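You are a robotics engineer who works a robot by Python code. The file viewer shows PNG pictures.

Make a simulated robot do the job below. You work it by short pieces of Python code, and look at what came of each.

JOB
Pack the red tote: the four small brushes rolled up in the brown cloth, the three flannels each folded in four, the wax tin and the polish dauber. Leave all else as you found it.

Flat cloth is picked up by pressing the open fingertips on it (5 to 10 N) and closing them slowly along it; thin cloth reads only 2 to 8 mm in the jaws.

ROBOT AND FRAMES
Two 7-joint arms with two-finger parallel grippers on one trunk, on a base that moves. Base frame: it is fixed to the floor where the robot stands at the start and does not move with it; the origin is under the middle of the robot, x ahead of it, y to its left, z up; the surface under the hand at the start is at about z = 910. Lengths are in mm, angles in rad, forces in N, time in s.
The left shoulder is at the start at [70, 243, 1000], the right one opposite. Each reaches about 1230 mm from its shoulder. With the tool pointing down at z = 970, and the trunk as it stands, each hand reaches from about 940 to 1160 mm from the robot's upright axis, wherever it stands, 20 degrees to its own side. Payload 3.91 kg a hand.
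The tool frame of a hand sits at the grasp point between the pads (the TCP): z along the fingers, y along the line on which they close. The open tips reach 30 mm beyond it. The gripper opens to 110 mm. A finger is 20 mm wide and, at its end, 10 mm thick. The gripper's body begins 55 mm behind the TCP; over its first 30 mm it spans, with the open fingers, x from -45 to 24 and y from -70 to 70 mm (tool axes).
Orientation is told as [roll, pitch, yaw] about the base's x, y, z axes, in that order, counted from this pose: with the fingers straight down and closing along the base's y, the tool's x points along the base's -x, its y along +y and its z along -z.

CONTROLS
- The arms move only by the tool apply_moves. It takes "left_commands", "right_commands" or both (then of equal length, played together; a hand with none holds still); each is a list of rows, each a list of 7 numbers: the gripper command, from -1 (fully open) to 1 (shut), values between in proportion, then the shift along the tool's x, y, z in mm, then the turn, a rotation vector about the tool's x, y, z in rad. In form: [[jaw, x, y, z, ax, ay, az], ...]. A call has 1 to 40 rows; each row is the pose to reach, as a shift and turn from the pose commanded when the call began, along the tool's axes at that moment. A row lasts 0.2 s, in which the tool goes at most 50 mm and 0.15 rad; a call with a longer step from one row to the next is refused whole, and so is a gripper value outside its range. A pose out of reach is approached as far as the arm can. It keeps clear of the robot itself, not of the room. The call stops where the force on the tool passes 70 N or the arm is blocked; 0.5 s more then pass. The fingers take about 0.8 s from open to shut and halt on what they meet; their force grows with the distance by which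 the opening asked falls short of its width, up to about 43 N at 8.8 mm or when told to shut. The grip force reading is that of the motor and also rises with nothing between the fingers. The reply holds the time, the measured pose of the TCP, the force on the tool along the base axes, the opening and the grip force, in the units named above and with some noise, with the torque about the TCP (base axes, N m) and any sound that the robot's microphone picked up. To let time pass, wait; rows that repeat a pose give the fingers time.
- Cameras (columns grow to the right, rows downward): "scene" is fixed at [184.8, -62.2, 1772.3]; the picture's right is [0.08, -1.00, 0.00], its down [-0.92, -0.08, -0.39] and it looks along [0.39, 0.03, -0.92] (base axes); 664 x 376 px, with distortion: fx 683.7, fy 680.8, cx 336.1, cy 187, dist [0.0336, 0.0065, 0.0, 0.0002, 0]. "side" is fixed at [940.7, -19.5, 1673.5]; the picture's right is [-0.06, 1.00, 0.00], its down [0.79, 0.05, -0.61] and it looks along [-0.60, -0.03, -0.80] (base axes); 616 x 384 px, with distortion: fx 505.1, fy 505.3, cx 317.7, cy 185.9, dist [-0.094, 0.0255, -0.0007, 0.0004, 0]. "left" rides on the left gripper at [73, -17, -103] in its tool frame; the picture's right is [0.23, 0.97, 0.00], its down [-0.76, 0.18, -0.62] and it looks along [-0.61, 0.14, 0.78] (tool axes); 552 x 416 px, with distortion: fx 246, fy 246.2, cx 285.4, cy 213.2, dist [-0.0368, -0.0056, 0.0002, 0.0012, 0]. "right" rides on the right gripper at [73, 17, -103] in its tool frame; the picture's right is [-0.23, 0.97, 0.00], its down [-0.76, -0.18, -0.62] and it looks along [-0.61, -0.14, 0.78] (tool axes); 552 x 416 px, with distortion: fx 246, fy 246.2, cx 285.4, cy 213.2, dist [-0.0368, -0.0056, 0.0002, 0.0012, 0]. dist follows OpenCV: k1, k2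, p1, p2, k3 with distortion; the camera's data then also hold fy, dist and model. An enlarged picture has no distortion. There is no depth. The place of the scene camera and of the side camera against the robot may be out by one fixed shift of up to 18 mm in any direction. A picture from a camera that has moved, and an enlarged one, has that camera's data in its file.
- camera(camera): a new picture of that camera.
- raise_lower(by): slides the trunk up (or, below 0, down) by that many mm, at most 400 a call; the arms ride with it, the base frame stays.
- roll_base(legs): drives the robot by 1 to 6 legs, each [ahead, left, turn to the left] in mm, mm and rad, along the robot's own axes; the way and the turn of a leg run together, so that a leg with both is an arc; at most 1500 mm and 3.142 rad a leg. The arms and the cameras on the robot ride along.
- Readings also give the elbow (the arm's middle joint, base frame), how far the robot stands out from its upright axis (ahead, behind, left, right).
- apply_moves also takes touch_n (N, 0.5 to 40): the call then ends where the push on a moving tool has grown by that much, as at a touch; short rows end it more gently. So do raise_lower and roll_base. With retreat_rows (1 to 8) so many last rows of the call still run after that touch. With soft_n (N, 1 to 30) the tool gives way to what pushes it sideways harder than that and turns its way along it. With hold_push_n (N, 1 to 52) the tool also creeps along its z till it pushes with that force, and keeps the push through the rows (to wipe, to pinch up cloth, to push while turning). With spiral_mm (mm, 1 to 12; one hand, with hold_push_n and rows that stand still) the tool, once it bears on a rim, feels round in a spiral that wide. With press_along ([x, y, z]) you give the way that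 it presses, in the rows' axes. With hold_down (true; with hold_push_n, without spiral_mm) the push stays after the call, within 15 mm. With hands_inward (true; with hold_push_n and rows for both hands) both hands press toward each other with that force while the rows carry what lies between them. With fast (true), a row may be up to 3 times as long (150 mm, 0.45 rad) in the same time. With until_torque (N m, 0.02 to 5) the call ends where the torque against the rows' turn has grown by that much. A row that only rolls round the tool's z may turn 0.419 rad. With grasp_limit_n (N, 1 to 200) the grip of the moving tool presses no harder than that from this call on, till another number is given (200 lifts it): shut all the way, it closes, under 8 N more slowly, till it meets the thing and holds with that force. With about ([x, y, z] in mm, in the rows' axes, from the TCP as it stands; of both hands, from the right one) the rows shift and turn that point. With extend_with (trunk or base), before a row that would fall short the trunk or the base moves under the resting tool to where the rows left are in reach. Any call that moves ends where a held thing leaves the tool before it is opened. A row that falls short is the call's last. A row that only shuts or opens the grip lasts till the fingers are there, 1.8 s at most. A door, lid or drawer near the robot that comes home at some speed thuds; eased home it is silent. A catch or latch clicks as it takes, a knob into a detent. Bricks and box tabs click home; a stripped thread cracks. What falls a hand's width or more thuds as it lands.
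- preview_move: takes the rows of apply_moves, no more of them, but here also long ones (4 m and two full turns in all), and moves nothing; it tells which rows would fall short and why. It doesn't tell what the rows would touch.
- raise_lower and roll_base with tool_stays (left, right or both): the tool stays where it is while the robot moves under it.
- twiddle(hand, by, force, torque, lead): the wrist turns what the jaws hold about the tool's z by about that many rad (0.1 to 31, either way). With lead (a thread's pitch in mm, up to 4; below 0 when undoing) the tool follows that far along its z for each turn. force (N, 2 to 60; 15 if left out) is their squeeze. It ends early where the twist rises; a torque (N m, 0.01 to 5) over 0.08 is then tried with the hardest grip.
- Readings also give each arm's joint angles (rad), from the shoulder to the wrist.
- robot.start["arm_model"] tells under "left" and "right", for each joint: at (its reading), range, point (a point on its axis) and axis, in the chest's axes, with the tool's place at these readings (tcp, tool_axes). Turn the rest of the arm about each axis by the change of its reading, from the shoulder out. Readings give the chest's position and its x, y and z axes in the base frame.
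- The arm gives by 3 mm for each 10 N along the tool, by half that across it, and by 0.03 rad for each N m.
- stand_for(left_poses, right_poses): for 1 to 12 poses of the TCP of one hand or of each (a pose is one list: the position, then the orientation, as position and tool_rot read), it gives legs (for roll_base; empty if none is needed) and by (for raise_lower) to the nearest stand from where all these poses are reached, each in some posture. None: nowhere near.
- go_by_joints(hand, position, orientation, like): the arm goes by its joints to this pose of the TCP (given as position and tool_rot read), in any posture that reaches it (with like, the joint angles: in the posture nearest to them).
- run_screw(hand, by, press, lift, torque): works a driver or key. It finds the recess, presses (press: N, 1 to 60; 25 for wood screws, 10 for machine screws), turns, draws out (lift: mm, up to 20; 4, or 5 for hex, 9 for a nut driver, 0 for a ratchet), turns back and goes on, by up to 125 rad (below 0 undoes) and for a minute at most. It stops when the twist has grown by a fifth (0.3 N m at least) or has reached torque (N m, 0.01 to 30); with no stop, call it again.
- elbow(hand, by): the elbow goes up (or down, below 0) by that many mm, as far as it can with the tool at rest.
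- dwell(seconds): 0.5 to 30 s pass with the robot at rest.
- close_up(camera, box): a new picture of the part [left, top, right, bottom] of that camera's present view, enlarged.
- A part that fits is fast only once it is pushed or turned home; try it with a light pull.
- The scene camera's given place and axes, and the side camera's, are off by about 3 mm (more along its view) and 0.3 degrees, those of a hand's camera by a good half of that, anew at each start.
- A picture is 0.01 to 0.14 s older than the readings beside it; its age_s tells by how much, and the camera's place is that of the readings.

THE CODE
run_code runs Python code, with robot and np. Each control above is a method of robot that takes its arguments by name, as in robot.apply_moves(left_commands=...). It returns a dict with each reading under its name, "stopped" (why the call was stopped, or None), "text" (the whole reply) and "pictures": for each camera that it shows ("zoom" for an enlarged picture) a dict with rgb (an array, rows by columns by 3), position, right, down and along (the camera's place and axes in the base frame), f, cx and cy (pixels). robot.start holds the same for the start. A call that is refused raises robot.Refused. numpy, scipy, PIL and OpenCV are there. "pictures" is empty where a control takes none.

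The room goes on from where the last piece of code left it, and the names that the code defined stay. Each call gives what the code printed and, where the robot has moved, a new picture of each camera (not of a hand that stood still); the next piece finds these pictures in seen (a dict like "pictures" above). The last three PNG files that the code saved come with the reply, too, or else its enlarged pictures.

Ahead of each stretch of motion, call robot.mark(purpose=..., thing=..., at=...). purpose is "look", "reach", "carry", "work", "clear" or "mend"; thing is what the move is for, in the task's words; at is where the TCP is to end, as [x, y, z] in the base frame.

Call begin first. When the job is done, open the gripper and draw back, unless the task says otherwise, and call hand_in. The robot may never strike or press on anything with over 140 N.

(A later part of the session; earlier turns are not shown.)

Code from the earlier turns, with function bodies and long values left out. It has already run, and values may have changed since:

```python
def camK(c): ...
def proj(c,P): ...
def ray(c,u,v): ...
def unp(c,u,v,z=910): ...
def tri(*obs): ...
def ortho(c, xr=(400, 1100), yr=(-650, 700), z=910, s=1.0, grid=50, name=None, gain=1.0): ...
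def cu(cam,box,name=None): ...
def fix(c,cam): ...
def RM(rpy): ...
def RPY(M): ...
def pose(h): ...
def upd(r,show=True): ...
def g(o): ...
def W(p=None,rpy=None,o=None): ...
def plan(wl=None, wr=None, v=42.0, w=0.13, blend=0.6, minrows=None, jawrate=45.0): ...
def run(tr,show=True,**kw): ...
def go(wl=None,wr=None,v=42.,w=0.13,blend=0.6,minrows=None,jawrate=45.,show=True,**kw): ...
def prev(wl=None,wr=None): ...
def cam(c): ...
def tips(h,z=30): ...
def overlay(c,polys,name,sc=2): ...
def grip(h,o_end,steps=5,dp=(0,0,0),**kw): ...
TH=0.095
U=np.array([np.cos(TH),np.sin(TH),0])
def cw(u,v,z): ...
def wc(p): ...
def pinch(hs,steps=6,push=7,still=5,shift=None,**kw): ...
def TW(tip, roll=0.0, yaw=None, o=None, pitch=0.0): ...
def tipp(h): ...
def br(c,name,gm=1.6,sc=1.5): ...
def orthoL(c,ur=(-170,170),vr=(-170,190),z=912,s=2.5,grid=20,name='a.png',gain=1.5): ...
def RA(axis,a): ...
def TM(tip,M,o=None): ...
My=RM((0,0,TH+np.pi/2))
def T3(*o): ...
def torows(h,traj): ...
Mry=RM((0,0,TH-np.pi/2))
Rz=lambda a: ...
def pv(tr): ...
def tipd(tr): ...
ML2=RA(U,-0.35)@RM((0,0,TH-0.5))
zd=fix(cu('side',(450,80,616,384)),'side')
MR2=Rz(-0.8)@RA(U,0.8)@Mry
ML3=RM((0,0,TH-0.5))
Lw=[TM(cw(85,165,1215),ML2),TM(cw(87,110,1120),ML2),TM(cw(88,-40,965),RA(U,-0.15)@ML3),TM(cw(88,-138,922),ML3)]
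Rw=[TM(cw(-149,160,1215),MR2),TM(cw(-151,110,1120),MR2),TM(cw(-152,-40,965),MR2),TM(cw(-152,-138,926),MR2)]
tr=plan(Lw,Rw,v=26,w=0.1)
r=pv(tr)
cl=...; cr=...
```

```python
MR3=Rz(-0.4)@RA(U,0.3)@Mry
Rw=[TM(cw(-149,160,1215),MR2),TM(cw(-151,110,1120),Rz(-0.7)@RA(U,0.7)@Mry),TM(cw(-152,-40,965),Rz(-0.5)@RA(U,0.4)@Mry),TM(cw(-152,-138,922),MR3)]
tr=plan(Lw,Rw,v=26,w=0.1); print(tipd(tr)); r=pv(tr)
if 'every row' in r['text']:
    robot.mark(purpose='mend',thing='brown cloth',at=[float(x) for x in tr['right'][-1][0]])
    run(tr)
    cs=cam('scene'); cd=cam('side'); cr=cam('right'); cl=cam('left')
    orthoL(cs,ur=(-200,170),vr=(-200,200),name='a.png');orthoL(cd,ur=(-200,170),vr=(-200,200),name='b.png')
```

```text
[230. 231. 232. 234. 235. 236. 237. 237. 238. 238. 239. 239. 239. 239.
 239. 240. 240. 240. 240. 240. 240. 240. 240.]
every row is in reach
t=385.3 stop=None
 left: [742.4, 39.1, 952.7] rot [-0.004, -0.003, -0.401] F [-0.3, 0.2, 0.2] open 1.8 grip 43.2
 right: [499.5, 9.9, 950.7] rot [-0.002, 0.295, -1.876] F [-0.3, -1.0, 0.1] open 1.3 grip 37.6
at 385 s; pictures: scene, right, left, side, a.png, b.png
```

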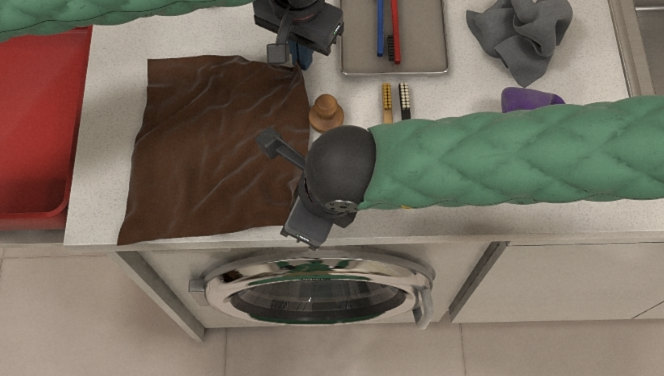

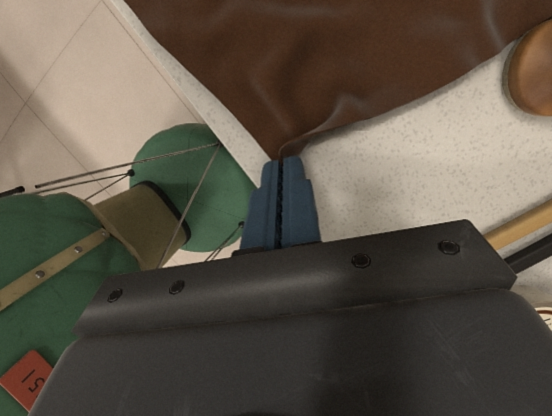

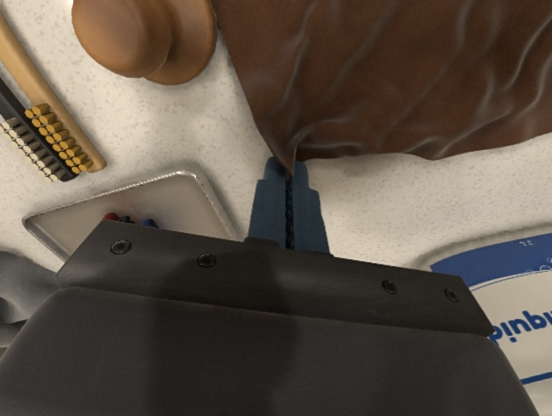

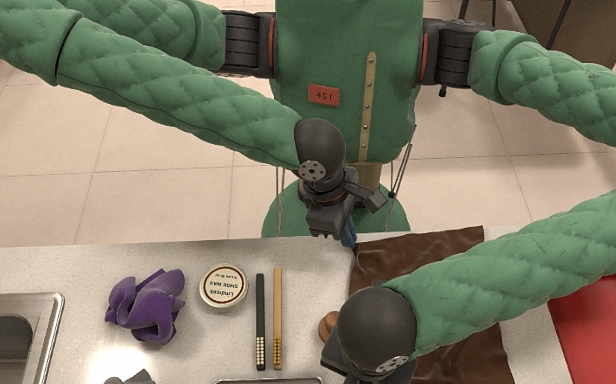

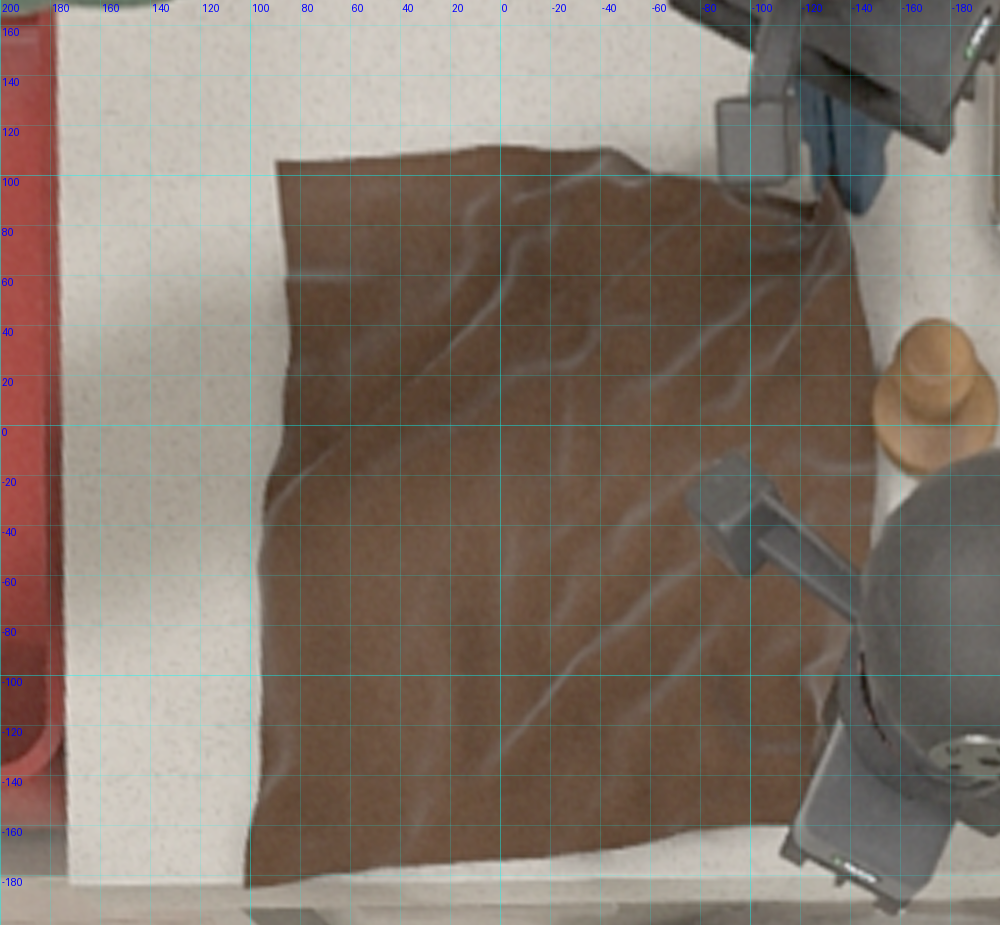

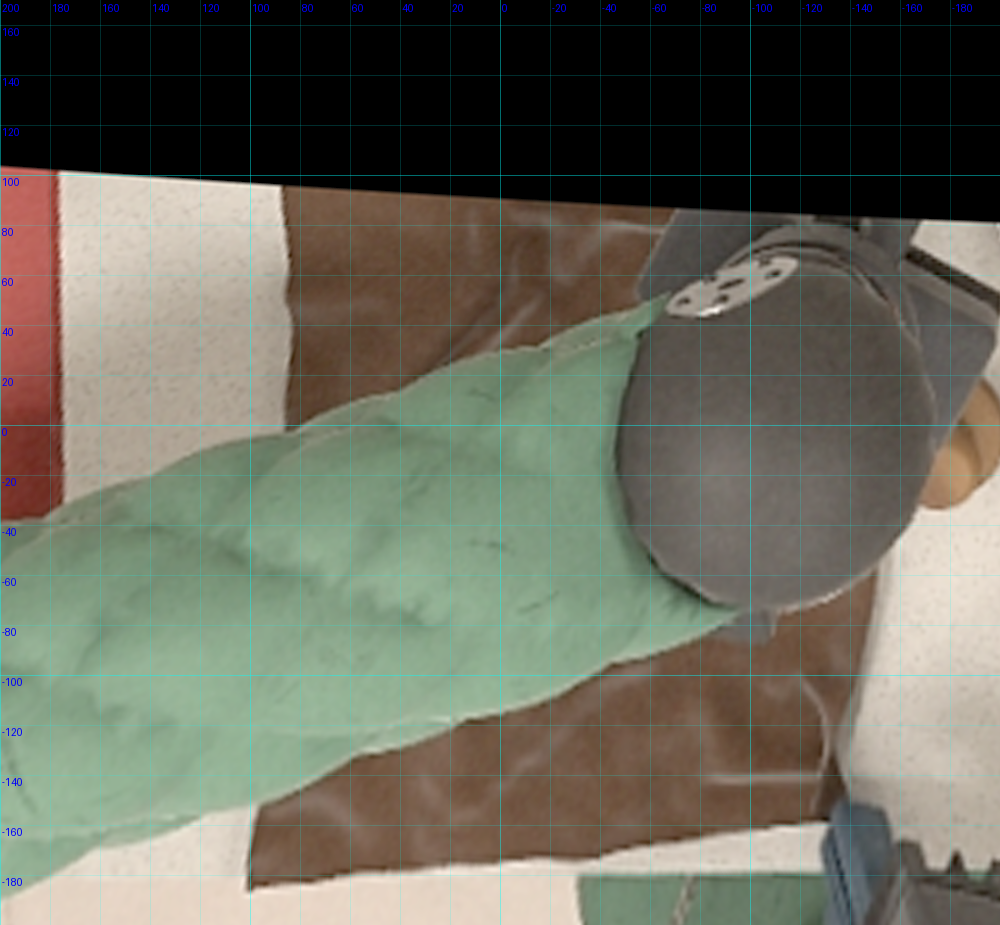

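```python
z1=fix(cu('scene',(330,0,470,85)),'scene'); z2=fix(cu('side',(200,255,360,384)),'side')
ortho(z1,xr=(720,900),yr=(-190,10),z=920,s=4,grid=10,name='a.png',gain=1.4)
ortho(z2,xr=(540,740),yr=(-240,30),z=918,s=4,grid=10,name='b.png',gain=1.4)
```

```text
at 385 s; pictures: a.png, b.png
```

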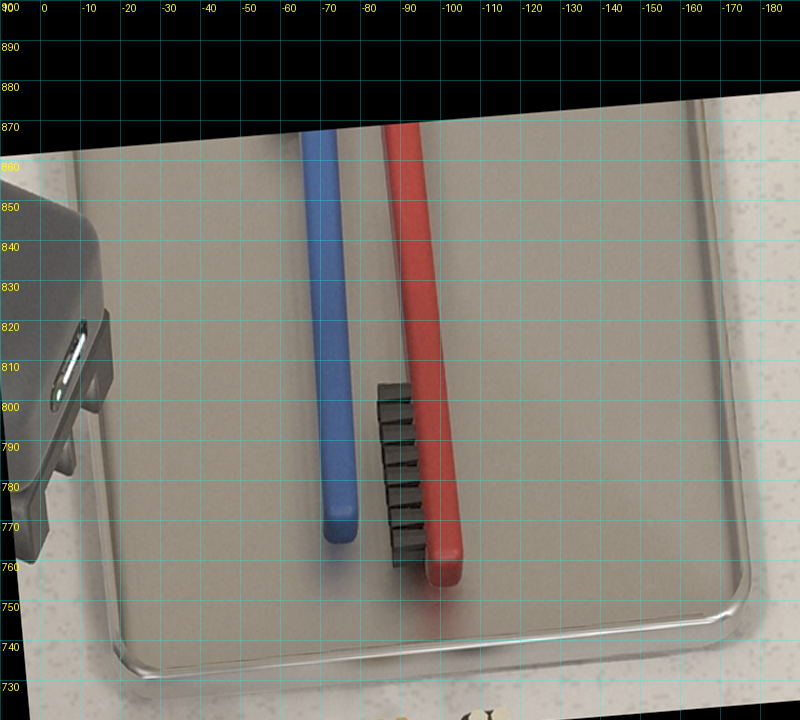

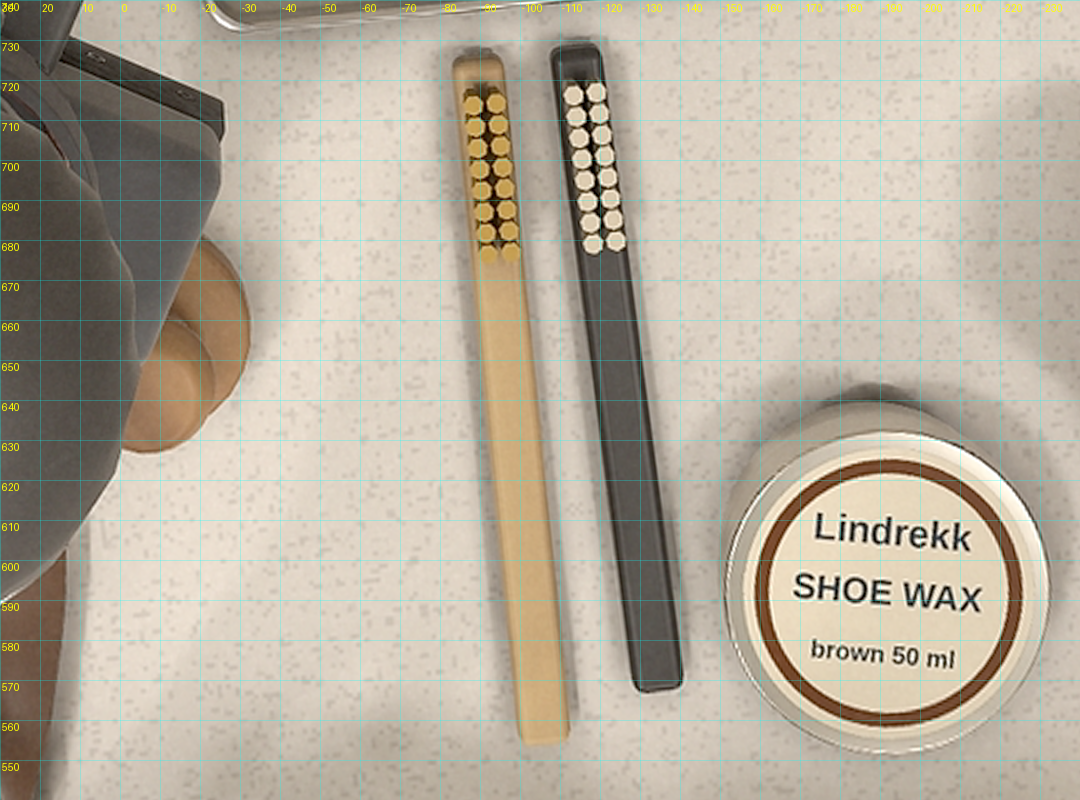

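```python
robot.mark(purpose='mend',thing='brown cloth',at=[float(x) for x in cw(126,-138,949)])
go([TM(cw(126,-138,919),ML3,0),TM(cw(126,-138,919),ML3,22)],[TM(cw(-152,-138,919),MR3,0),TM(cw(-152,-138,919),MR3,22)],v=12,minrows=[3,3])
robot.mark(purpose='reach',thing='the four small brushes',at=[650,-110,975])
Lw=[TM(cw(128,-140,975),ML3,30),TW((830,-50,985),yaw=-0.1,o=44),TW((846,-82,975),yaw=0.08,o=48),TW((846,-82,950),yaw=0.08,o=48)]
Rw=[TM(cw(-152,-145,985),Rz(-0.1)@RA(U,0.2)@Mry,30),TW((570,-80,1005),yaw=-0.6,o=50),TW((648,-110,985),yaw=0.11,o=56),TW((648,-110,948),yaw=0.11,o=56)]
tr=plan(Lw,Rw,v=36,w=0.14); r=pv(tr)
if 'every row' in r['text']: run(tr)
cs=cam('scene'); cd=cam('side'); cr=cam('right'); cl=cam('left')
orthoL(cs,ur=(-200,170),vr=(-200,200),name='a.png')
ortho(cl,xr=(740,940),yr=(-170,10),z=922,s=4,grid=10,name='b.png',gain=1.5)
ortho(cr,xr=(540,740),yr=(-200,-20),z=919,s=4,grid=10,name='c.png',gain=1.5)
```

```text
t=387.4 stop=None
 left: [780.0, 43.4, 948.9] rot [0.002, -0.002, -0.407] F [-0.2, 0.1, 0.2] open 21.6 grip 0.1
 right: [500.2, 8.2, 947.1] rot [-0.002, 0.302, -1.878] F [-0.1, -0.7, 0.3] open 22.3 grip 0.0
every row is in reach
t=392.2 stop=None
 left: [846.1, -81.9, 979.9] rot [0.005, 0.005, 0.077] F [-0.4, 0.4, 0.6] open 47.6 grip 0.0
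 right: [647.6, -110.0, 978.6] rot [0.004, 0.002, 0.11] F [-0.1, -0.2, -0.3] open 54.2 grip 0.0
at 392 s; pictures: scene, right, left, side, a.png, b.png, c.png
```

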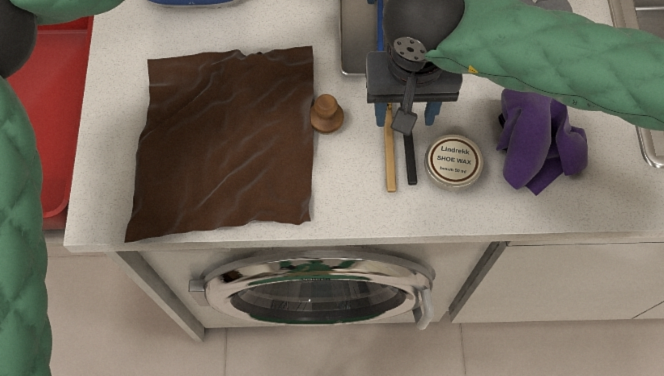

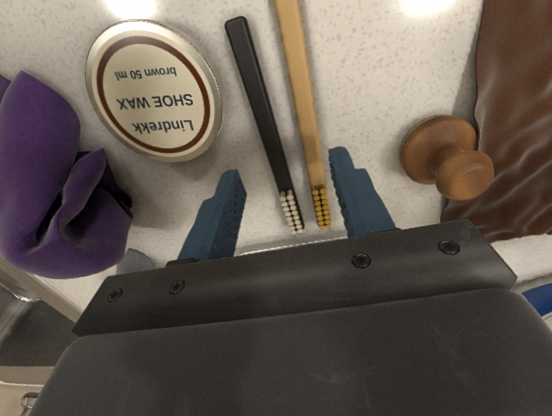

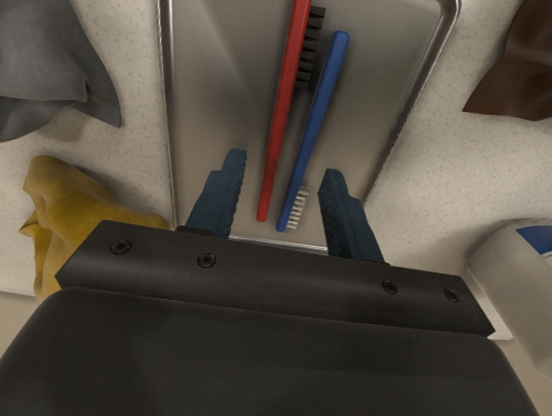

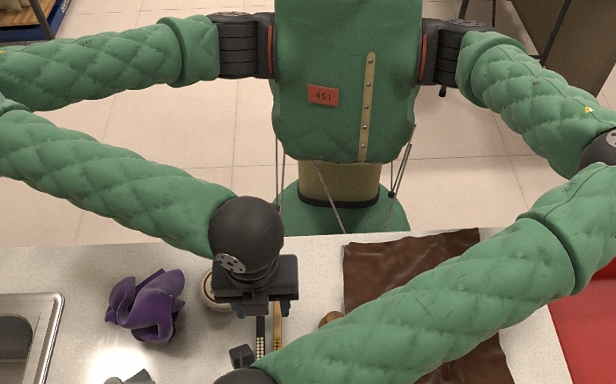

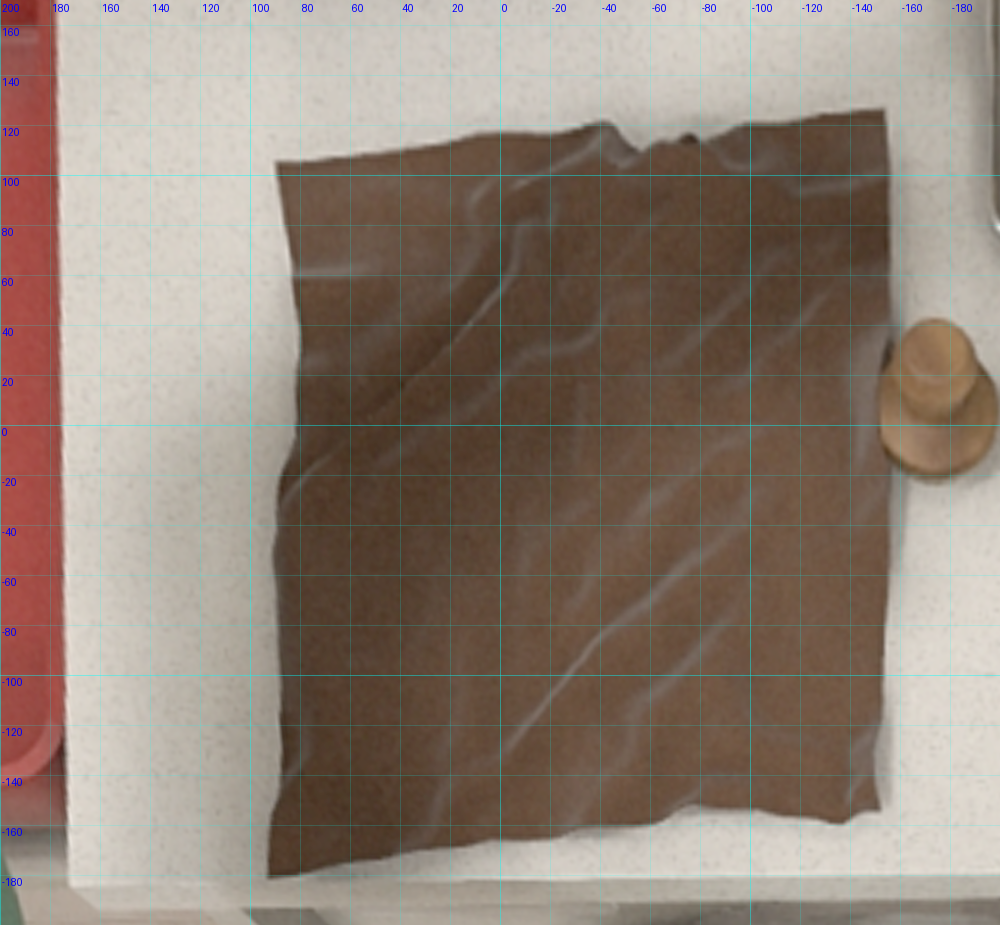

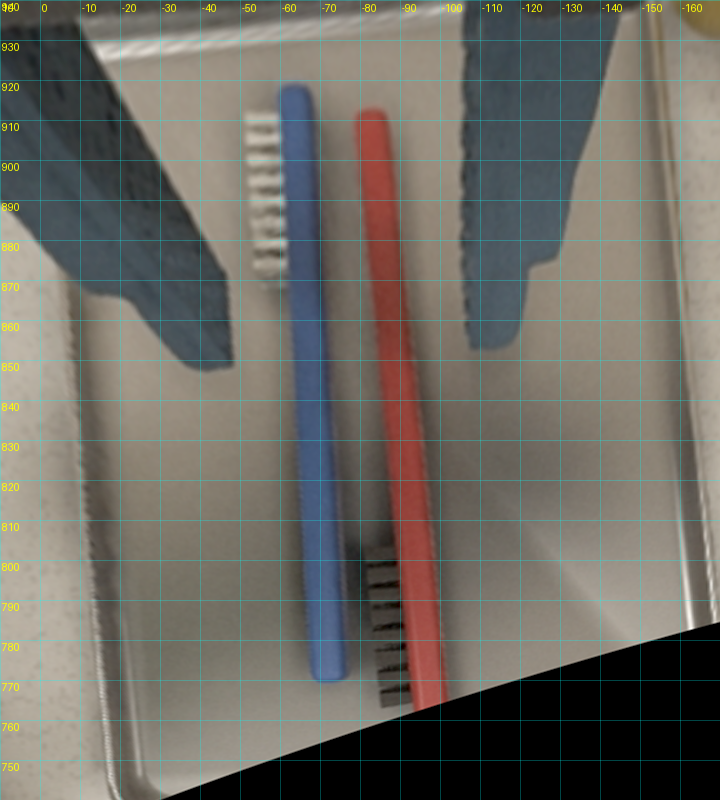

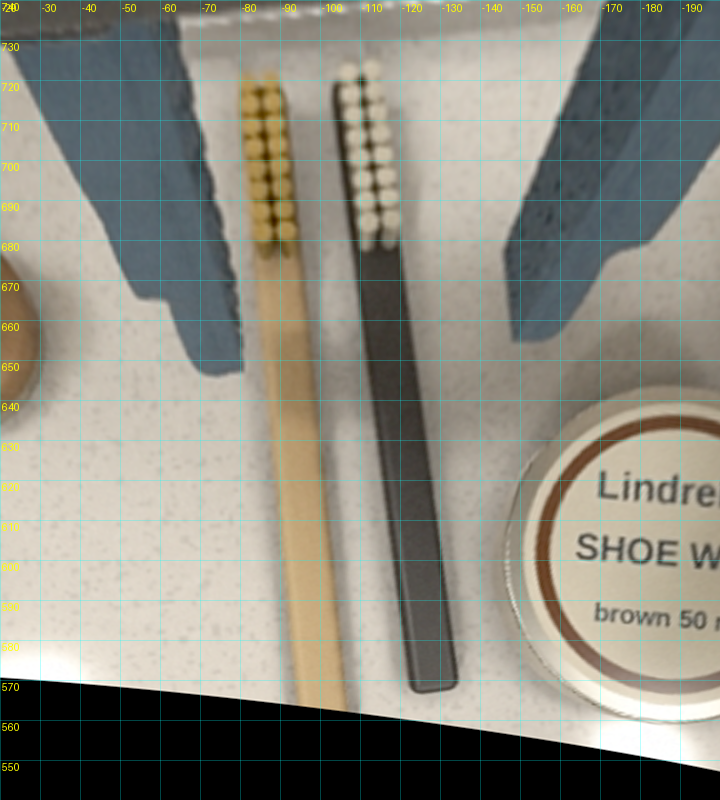

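```python
robot.mark(purpose='reach',thing='the four small brushes',at=[648,-106,943])
go([TW((843,-78.5,915.3),yaw=0.08,o=46)],[TW((646,-106,912.7),yaw=0.11,o=54)],v=14)
pl,Ml=pose('left');pr,Mr=pose('right')
r=run({'left':[(pl,Ml,0)]*7,'right':[(pr,Mr,0)]*7},grasp_limit_n=16)
cr=cam('right'); cl=cam('left')
br(cl,'zl.png');br(cr,'zr.png')
```

```text
t=393.7 stop=None
 left: [842.7, -78.0, 945.9] rot [-0.002, -0.003, 0.086] F [0.1, 0.2, 0.3] open 47.6 grip 0.0
 right: [646.0, -106.1, 942.9] rot [-0.005, -0.007, 0.11] F [-0.3, -0.3, -0.2] open 54.2 grip 0.2
t=400.1 stop=None
 left: [843.2, -78.5, 945.9] rot [0.002, -0.005, 0.087] F [0.3, 0.2, 2.0] open 22.8 grip 13.3
 right: [645.6, -106.6, 942.8] rot [0.002, -0.005, 0.11] F [-0.3, -0.2, 0.8] open 25.1 grip 13.0
at 400 s; pictures: scene, right, left, side, zl.png, zr.png
```

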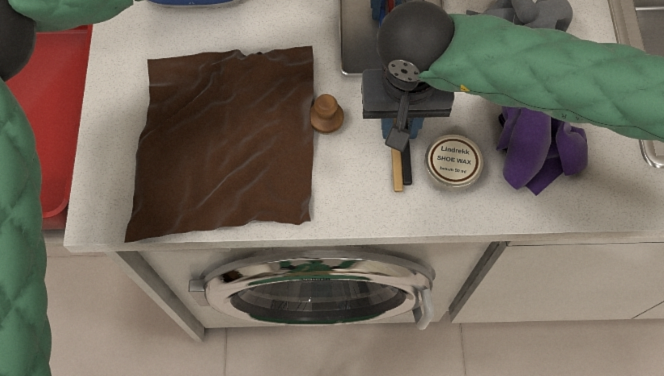

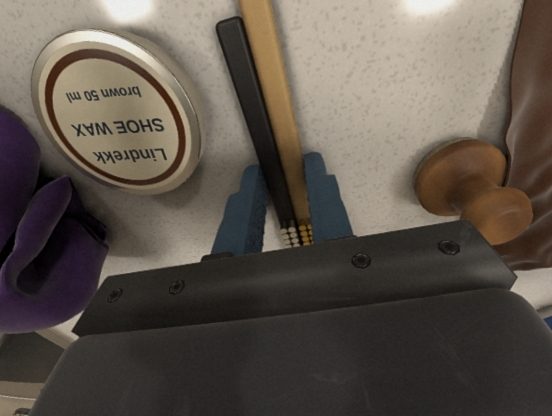

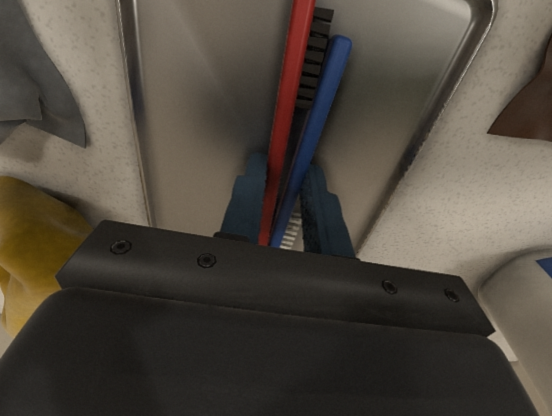

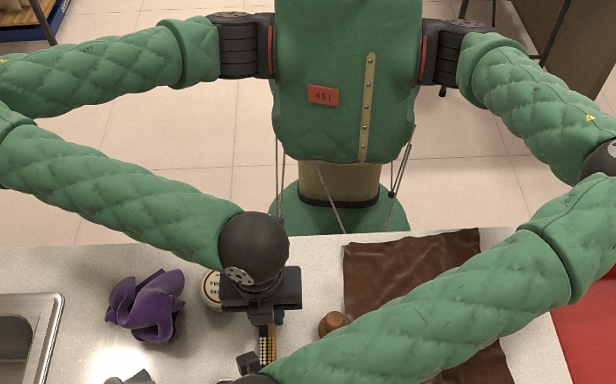

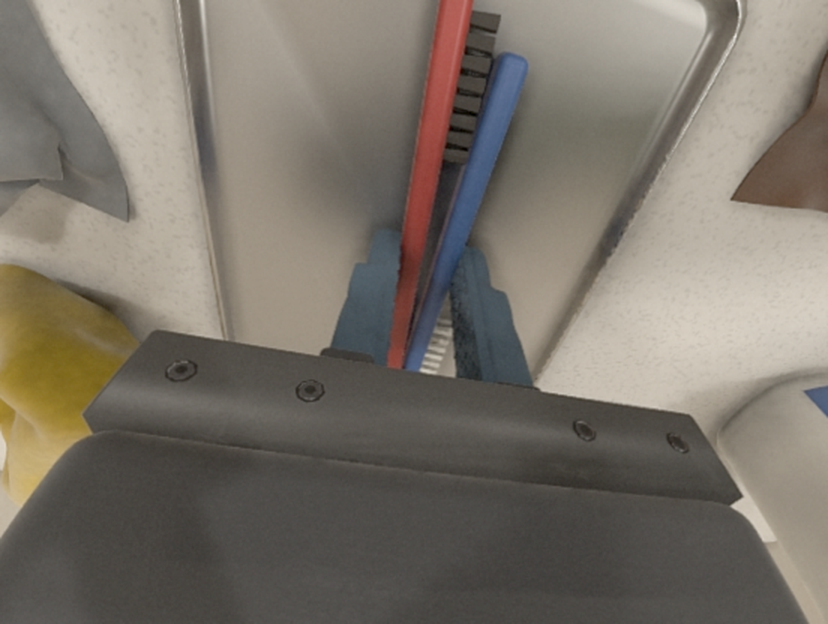

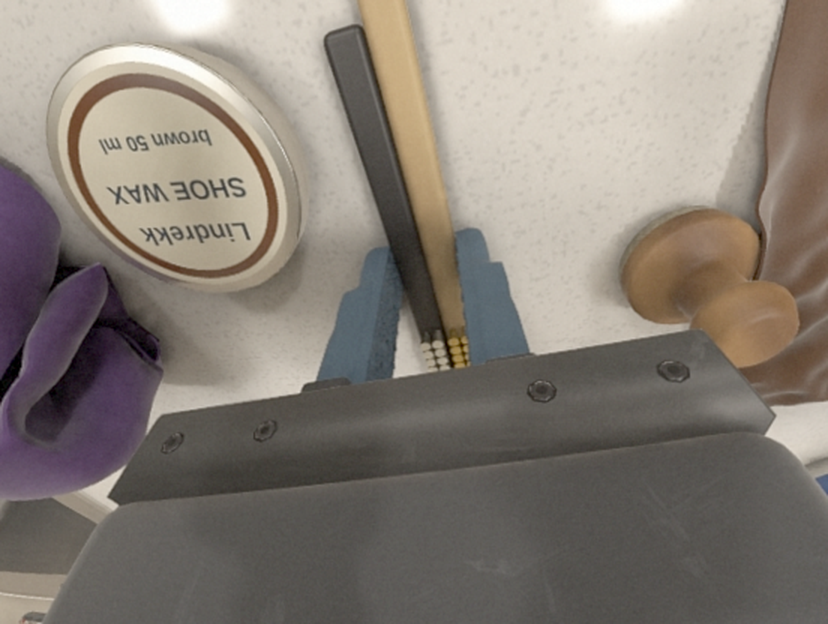

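```python
robot.mark(purpose='carry',thing='the four small brushes',at=[float(x) for x in cw(-19,0,946)])
Lw=[TW((843,-78,975),yaw=0.085,o=0),TW((785,35,995),yaw=TH,o=0),TW(cw(-19,0,975),o=0),TW(cw(-19,0,925),o=0)]
Rw=[TW((646,-106,960),yaw=0.11,o=0),TW((640,-110,990),yaw=TH,o=0),TW((638,-110,995),yaw=TH,o=0),TW((638,-110,995),yaw=TH,o=0)]
tr=plan(Lw,Rw,v=[25,36,36,22]); r=pv(tr)
if 'every row' in r['text']:
    run(tr)
    go([TW(cw(-19,0,914.5),o=0)],None,v=6,touch_n=3)
cs=cam('scene'); cl=cam('left')
orthoL(cs,ur=(-200,170),vr=(-200,200),name='a.png'); br(cl,'zl.png')
```

```text
every row is in reach
t=405.1 stop=None
 left: [622.9, 168.3, 953.4] rot [-0.007, 0.005, 0.092] F [-0.1, 0.2, -0.2] open 22.8 grip 13.2
 right: [638.7, -109.7, 1024.6] rot [-0.003, -0.004, 0.092] F [-0.4, -0.1, -1.0] open 25.1 grip 12.6
t=406.3 stop=None
 left: [622.4, 167.5, 944.5] rot [0.002, -0.002, 0.093] F [-0.1, 0.1, 0.0] open 22.8 grip 12.7
 right: [638.7, -109.6, 1024.6] rot [-0.005, -0.004, 0.092] F [-0.6, -0.1, -0.7] open 25.1 grip 13.3
at 406 s; pictures: scene, right, left, side, a.png, zl.png
```

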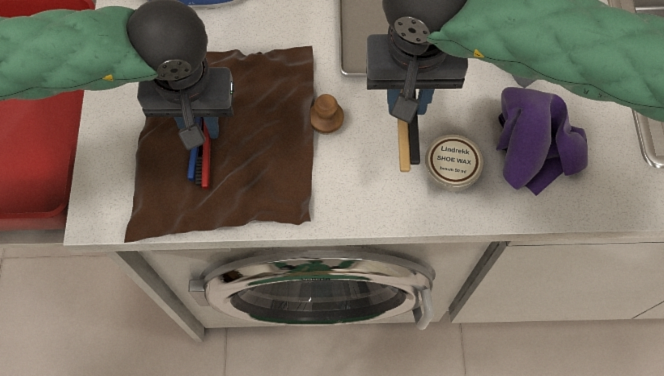

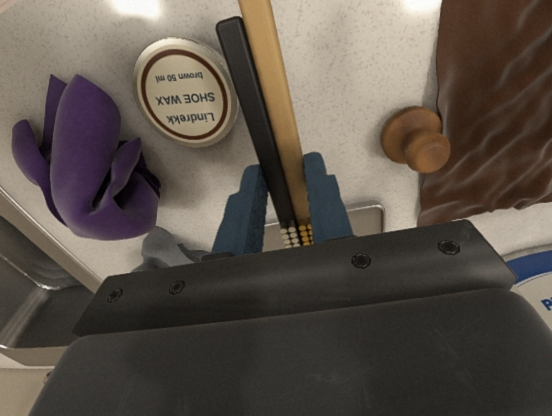

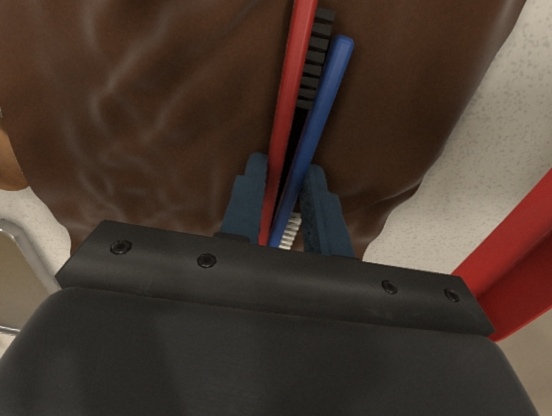

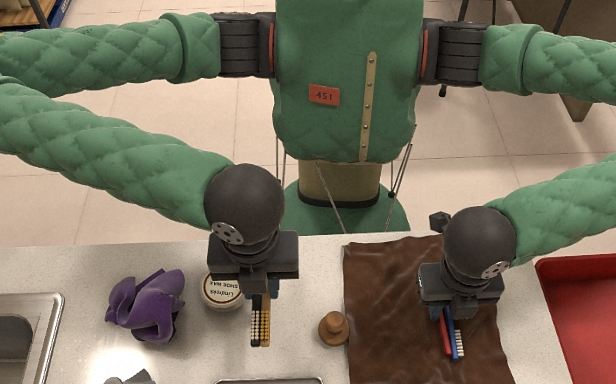

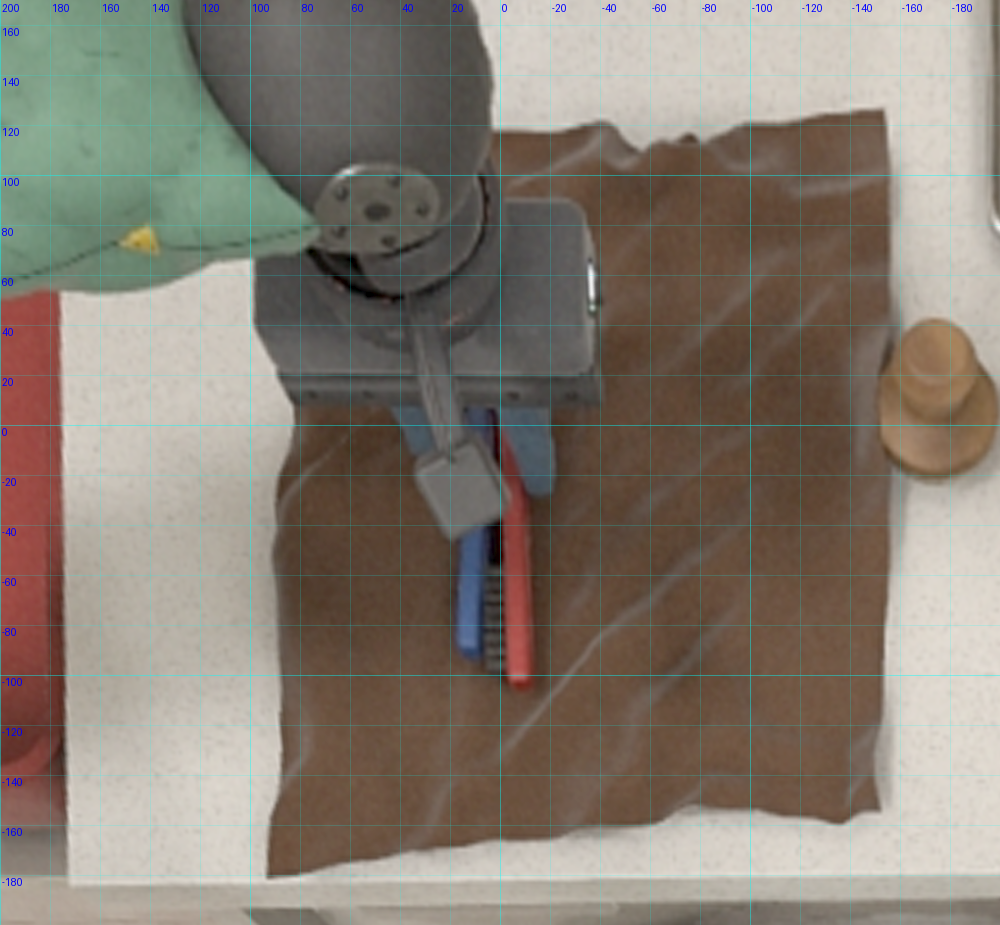

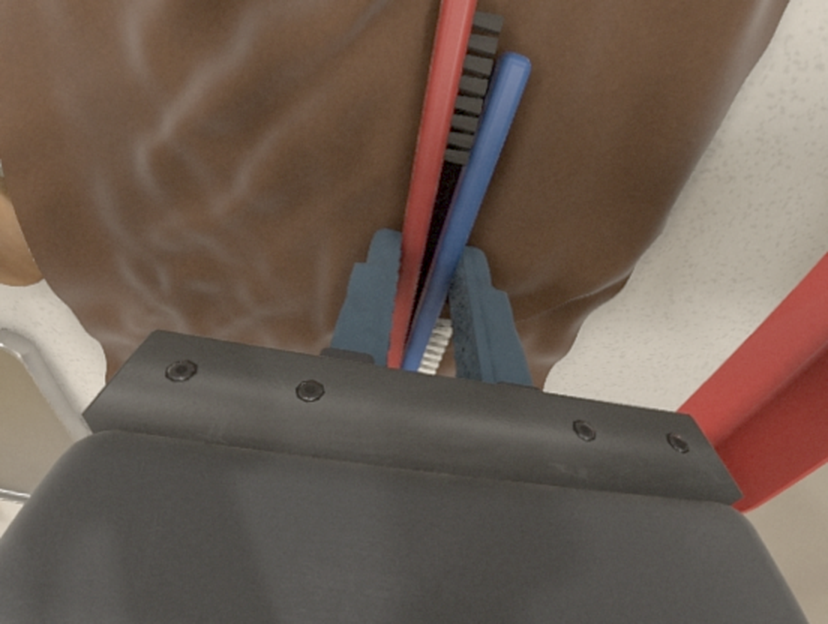

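```python
import io,contextlib
def pq(wl,wr):
    kw={}
    for h,x in(('left',wl),('right',wr)):
        if x: kw[h+'_commands']=torows(h,[(a[0],a[1],0) for a in x])
    return robot.preview_move(**kw)['text']
for tl in (0.4,0.6,0.8):
    for uL,uR,nm in ((88,-140,'Lfar'),(-140,88,'Lnear')):
        Lw=[TM(cw(uL,140,1000),My),TM(cw(uL,75,913),My),TM(cw(uL,20,980),RA(U,tl/2)@My),TM(cw(uL,-45,935),RA(U,tl)@My),TM(cw(uL,-140,913),My),TM(cw(uL,0,1010),RA(U,-0.4)@My),TM(cw(uL,110,930),RA(U,-0.8)@My)]
        Rw=[TM(cw(uR,-100,1000),Mry),TM(cw(uR,75,913),Mry),TM(cw(uR,20,980),RA(U,tl/2)@Mry),TM(cw(uR,-45,935),RA(U,0.8)@Mry),TM(cw(uR,-140,913),Mry),TM(cw(uR,0,1010),RA(U,-tl/2)@Mry),TM(cw(uR,110,930),RA(U,-tl)@Mry)]
        print(tl,nm,pq(Lw,Rw))
```

```text
0.4 Lfar every row is in reach
0.4 Lnear every row is in reach
0.6 Lfar every row is in reach
0.6 Lnear every row is in reach
0.8 Lfar every row is in reach
0.8 Lnear right hand would fall short: row 7 (row 7: the arm would meet the robot's body; short by 11.0 mm and 0.035 rad; the last pose is in reach with the trunk moved by 350.0 mm; with extend_with the robot looks for a place from which the rows are in reach)
at 409 s; pictures: scene, side
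```

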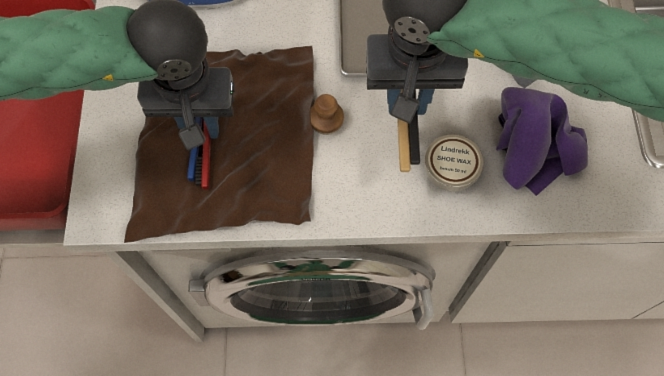

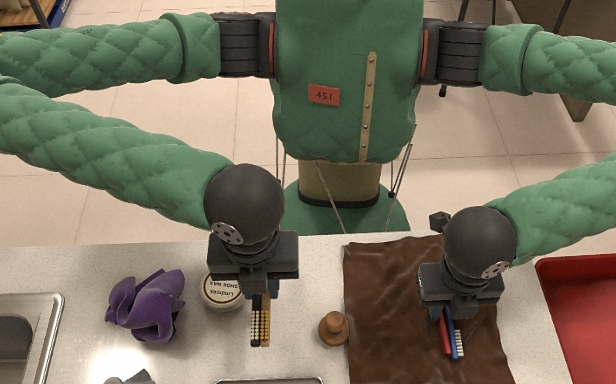

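```python
robot.mark(purpose='clear',thing='the four small brushes',at=[float(x) for x in cw(-19,0,990)])
pl,Ml=pose('left')
run({'left':[(pl,Ml,35)]*2},grasp_limit_n=200)
robot.mark(purpose='carry',thing='the four small brushes',at=[float(x) for x in cw(-19,0,975)])
Lw=[TW(cw(-19,0,965),o=35),TW(cw(40,110,995),yaw=TH+0.8,o=33),TM(cw(78,160,990),My,32),TM(cw(78,160,990),My,32)]
Rw=[TW((638,-110,995),o=0),TW(cw(-25,-150,1000),o=0),TW(cw(-19,-20,985),o=0),TW(cw(-19,0,946),o=0)]
tr=plan(Lw,Rw,v=[25,36,36,22],w=0.14); r=pv(tr)
if 'every row' in r['text']: run(tr)
cs=cam('scene'); cr=cam('right'); cl=cam('left')
orthoL(cr,ur=(-120,80),vr=(-60,60),z=924,s=4,grid=10,name='a.png'); orthoL(cl,ur=(-120,120),vr=(-60,120),z=924,s=4,grid=10,name='b.png')
```

```text
t=409.7 stop=None
 left: [622.5, 166.8, 945.1] rot [0.002, -0.002, 0.093] F [-0.1, 0.4, 0.1] open 34.8 grip 0.0
 right: [638.7, -109.6, 1024.6] rot [-0.005, -0.004, 0.092] F [-0.4, -0.4, -0.7] open 25.1 grip 12.7
every row is in reach
t=413.9 stop=None
 left: [702.8, 336.9, 1019.8] rot [0.0, -0.002, 1.667] F [-0.3, 0.4, 0.2] open 31.8 grip 0.1
 right: [621.5, 168.5, 976.3] rot [-0.005, 0.007, 0.092] F [-0.3, -0.3, -1.0] open 25.1 grip 12.7
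at 414 s; pictures: scene, right, left, side, a.png, b.png
```

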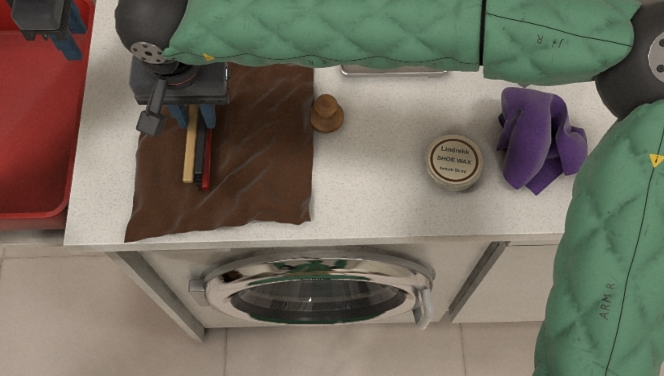

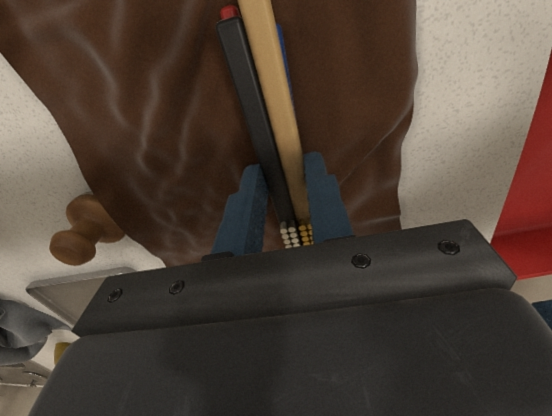

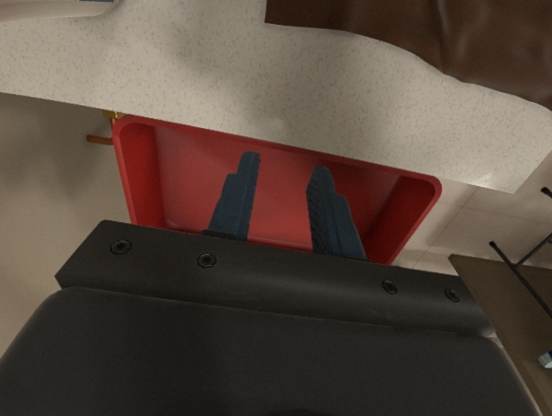

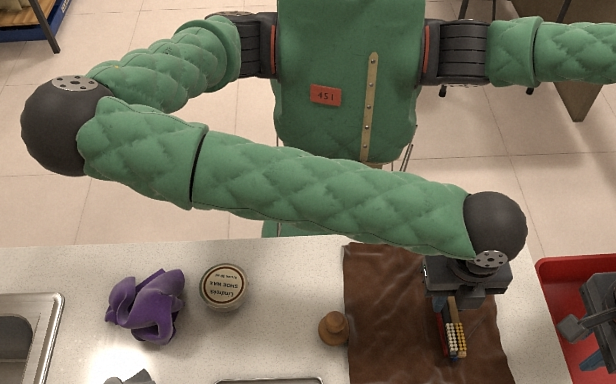

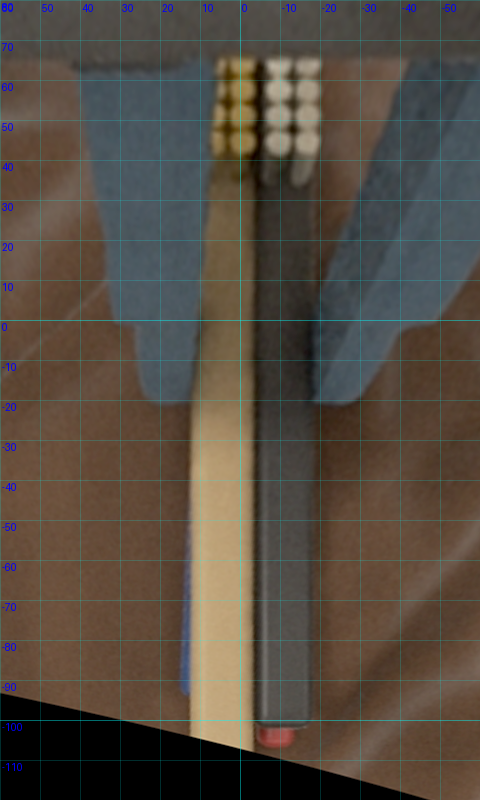

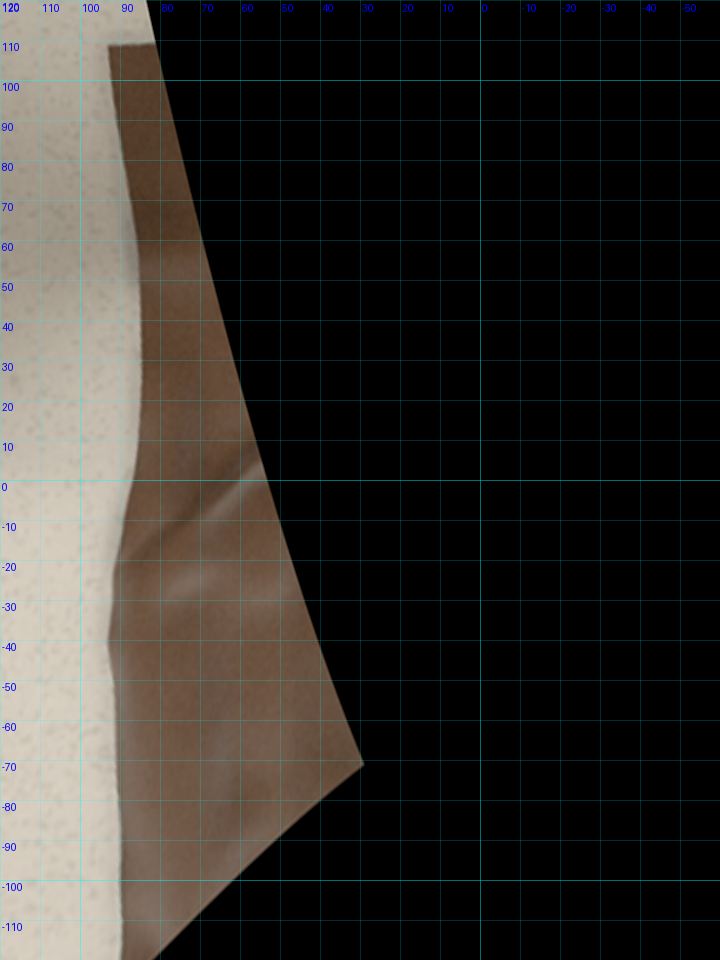

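```python
robot.mark(purpose='carry',thing='the four small brushes',at=[float(x) for x in cw(-19,0.5,957)])
go(None,[TW(cw(-19,0.5,934),o=0),TW(cw(-19,0.5,927),o=0)],v=[8,3],touch_n=2)
z2=fix(cu('side',(420,290,500,380)),'side'); br(z2,'z2.png',sc=1.5)
z1=fix(cu('scene',(160,110,250,200)),'scene'); br(z1,'z1.png',sc=1.5)
```

```text
t=415.9 stop=None
 left: [703.0, 336.9, 1019.7] rot [0.0, -0.002, 1.667] F [-0.2, 0.1, 0.6] open 31.8 grip 0.0
 right: [621.9, 166.8, 957.0] rot [0.005, -0.002, 0.098] F [-0.1, -0.6, -0.5] open 25.1 grip 12.2
at 417 s; pictures: scene, right, side, z2.png, z1.png
```

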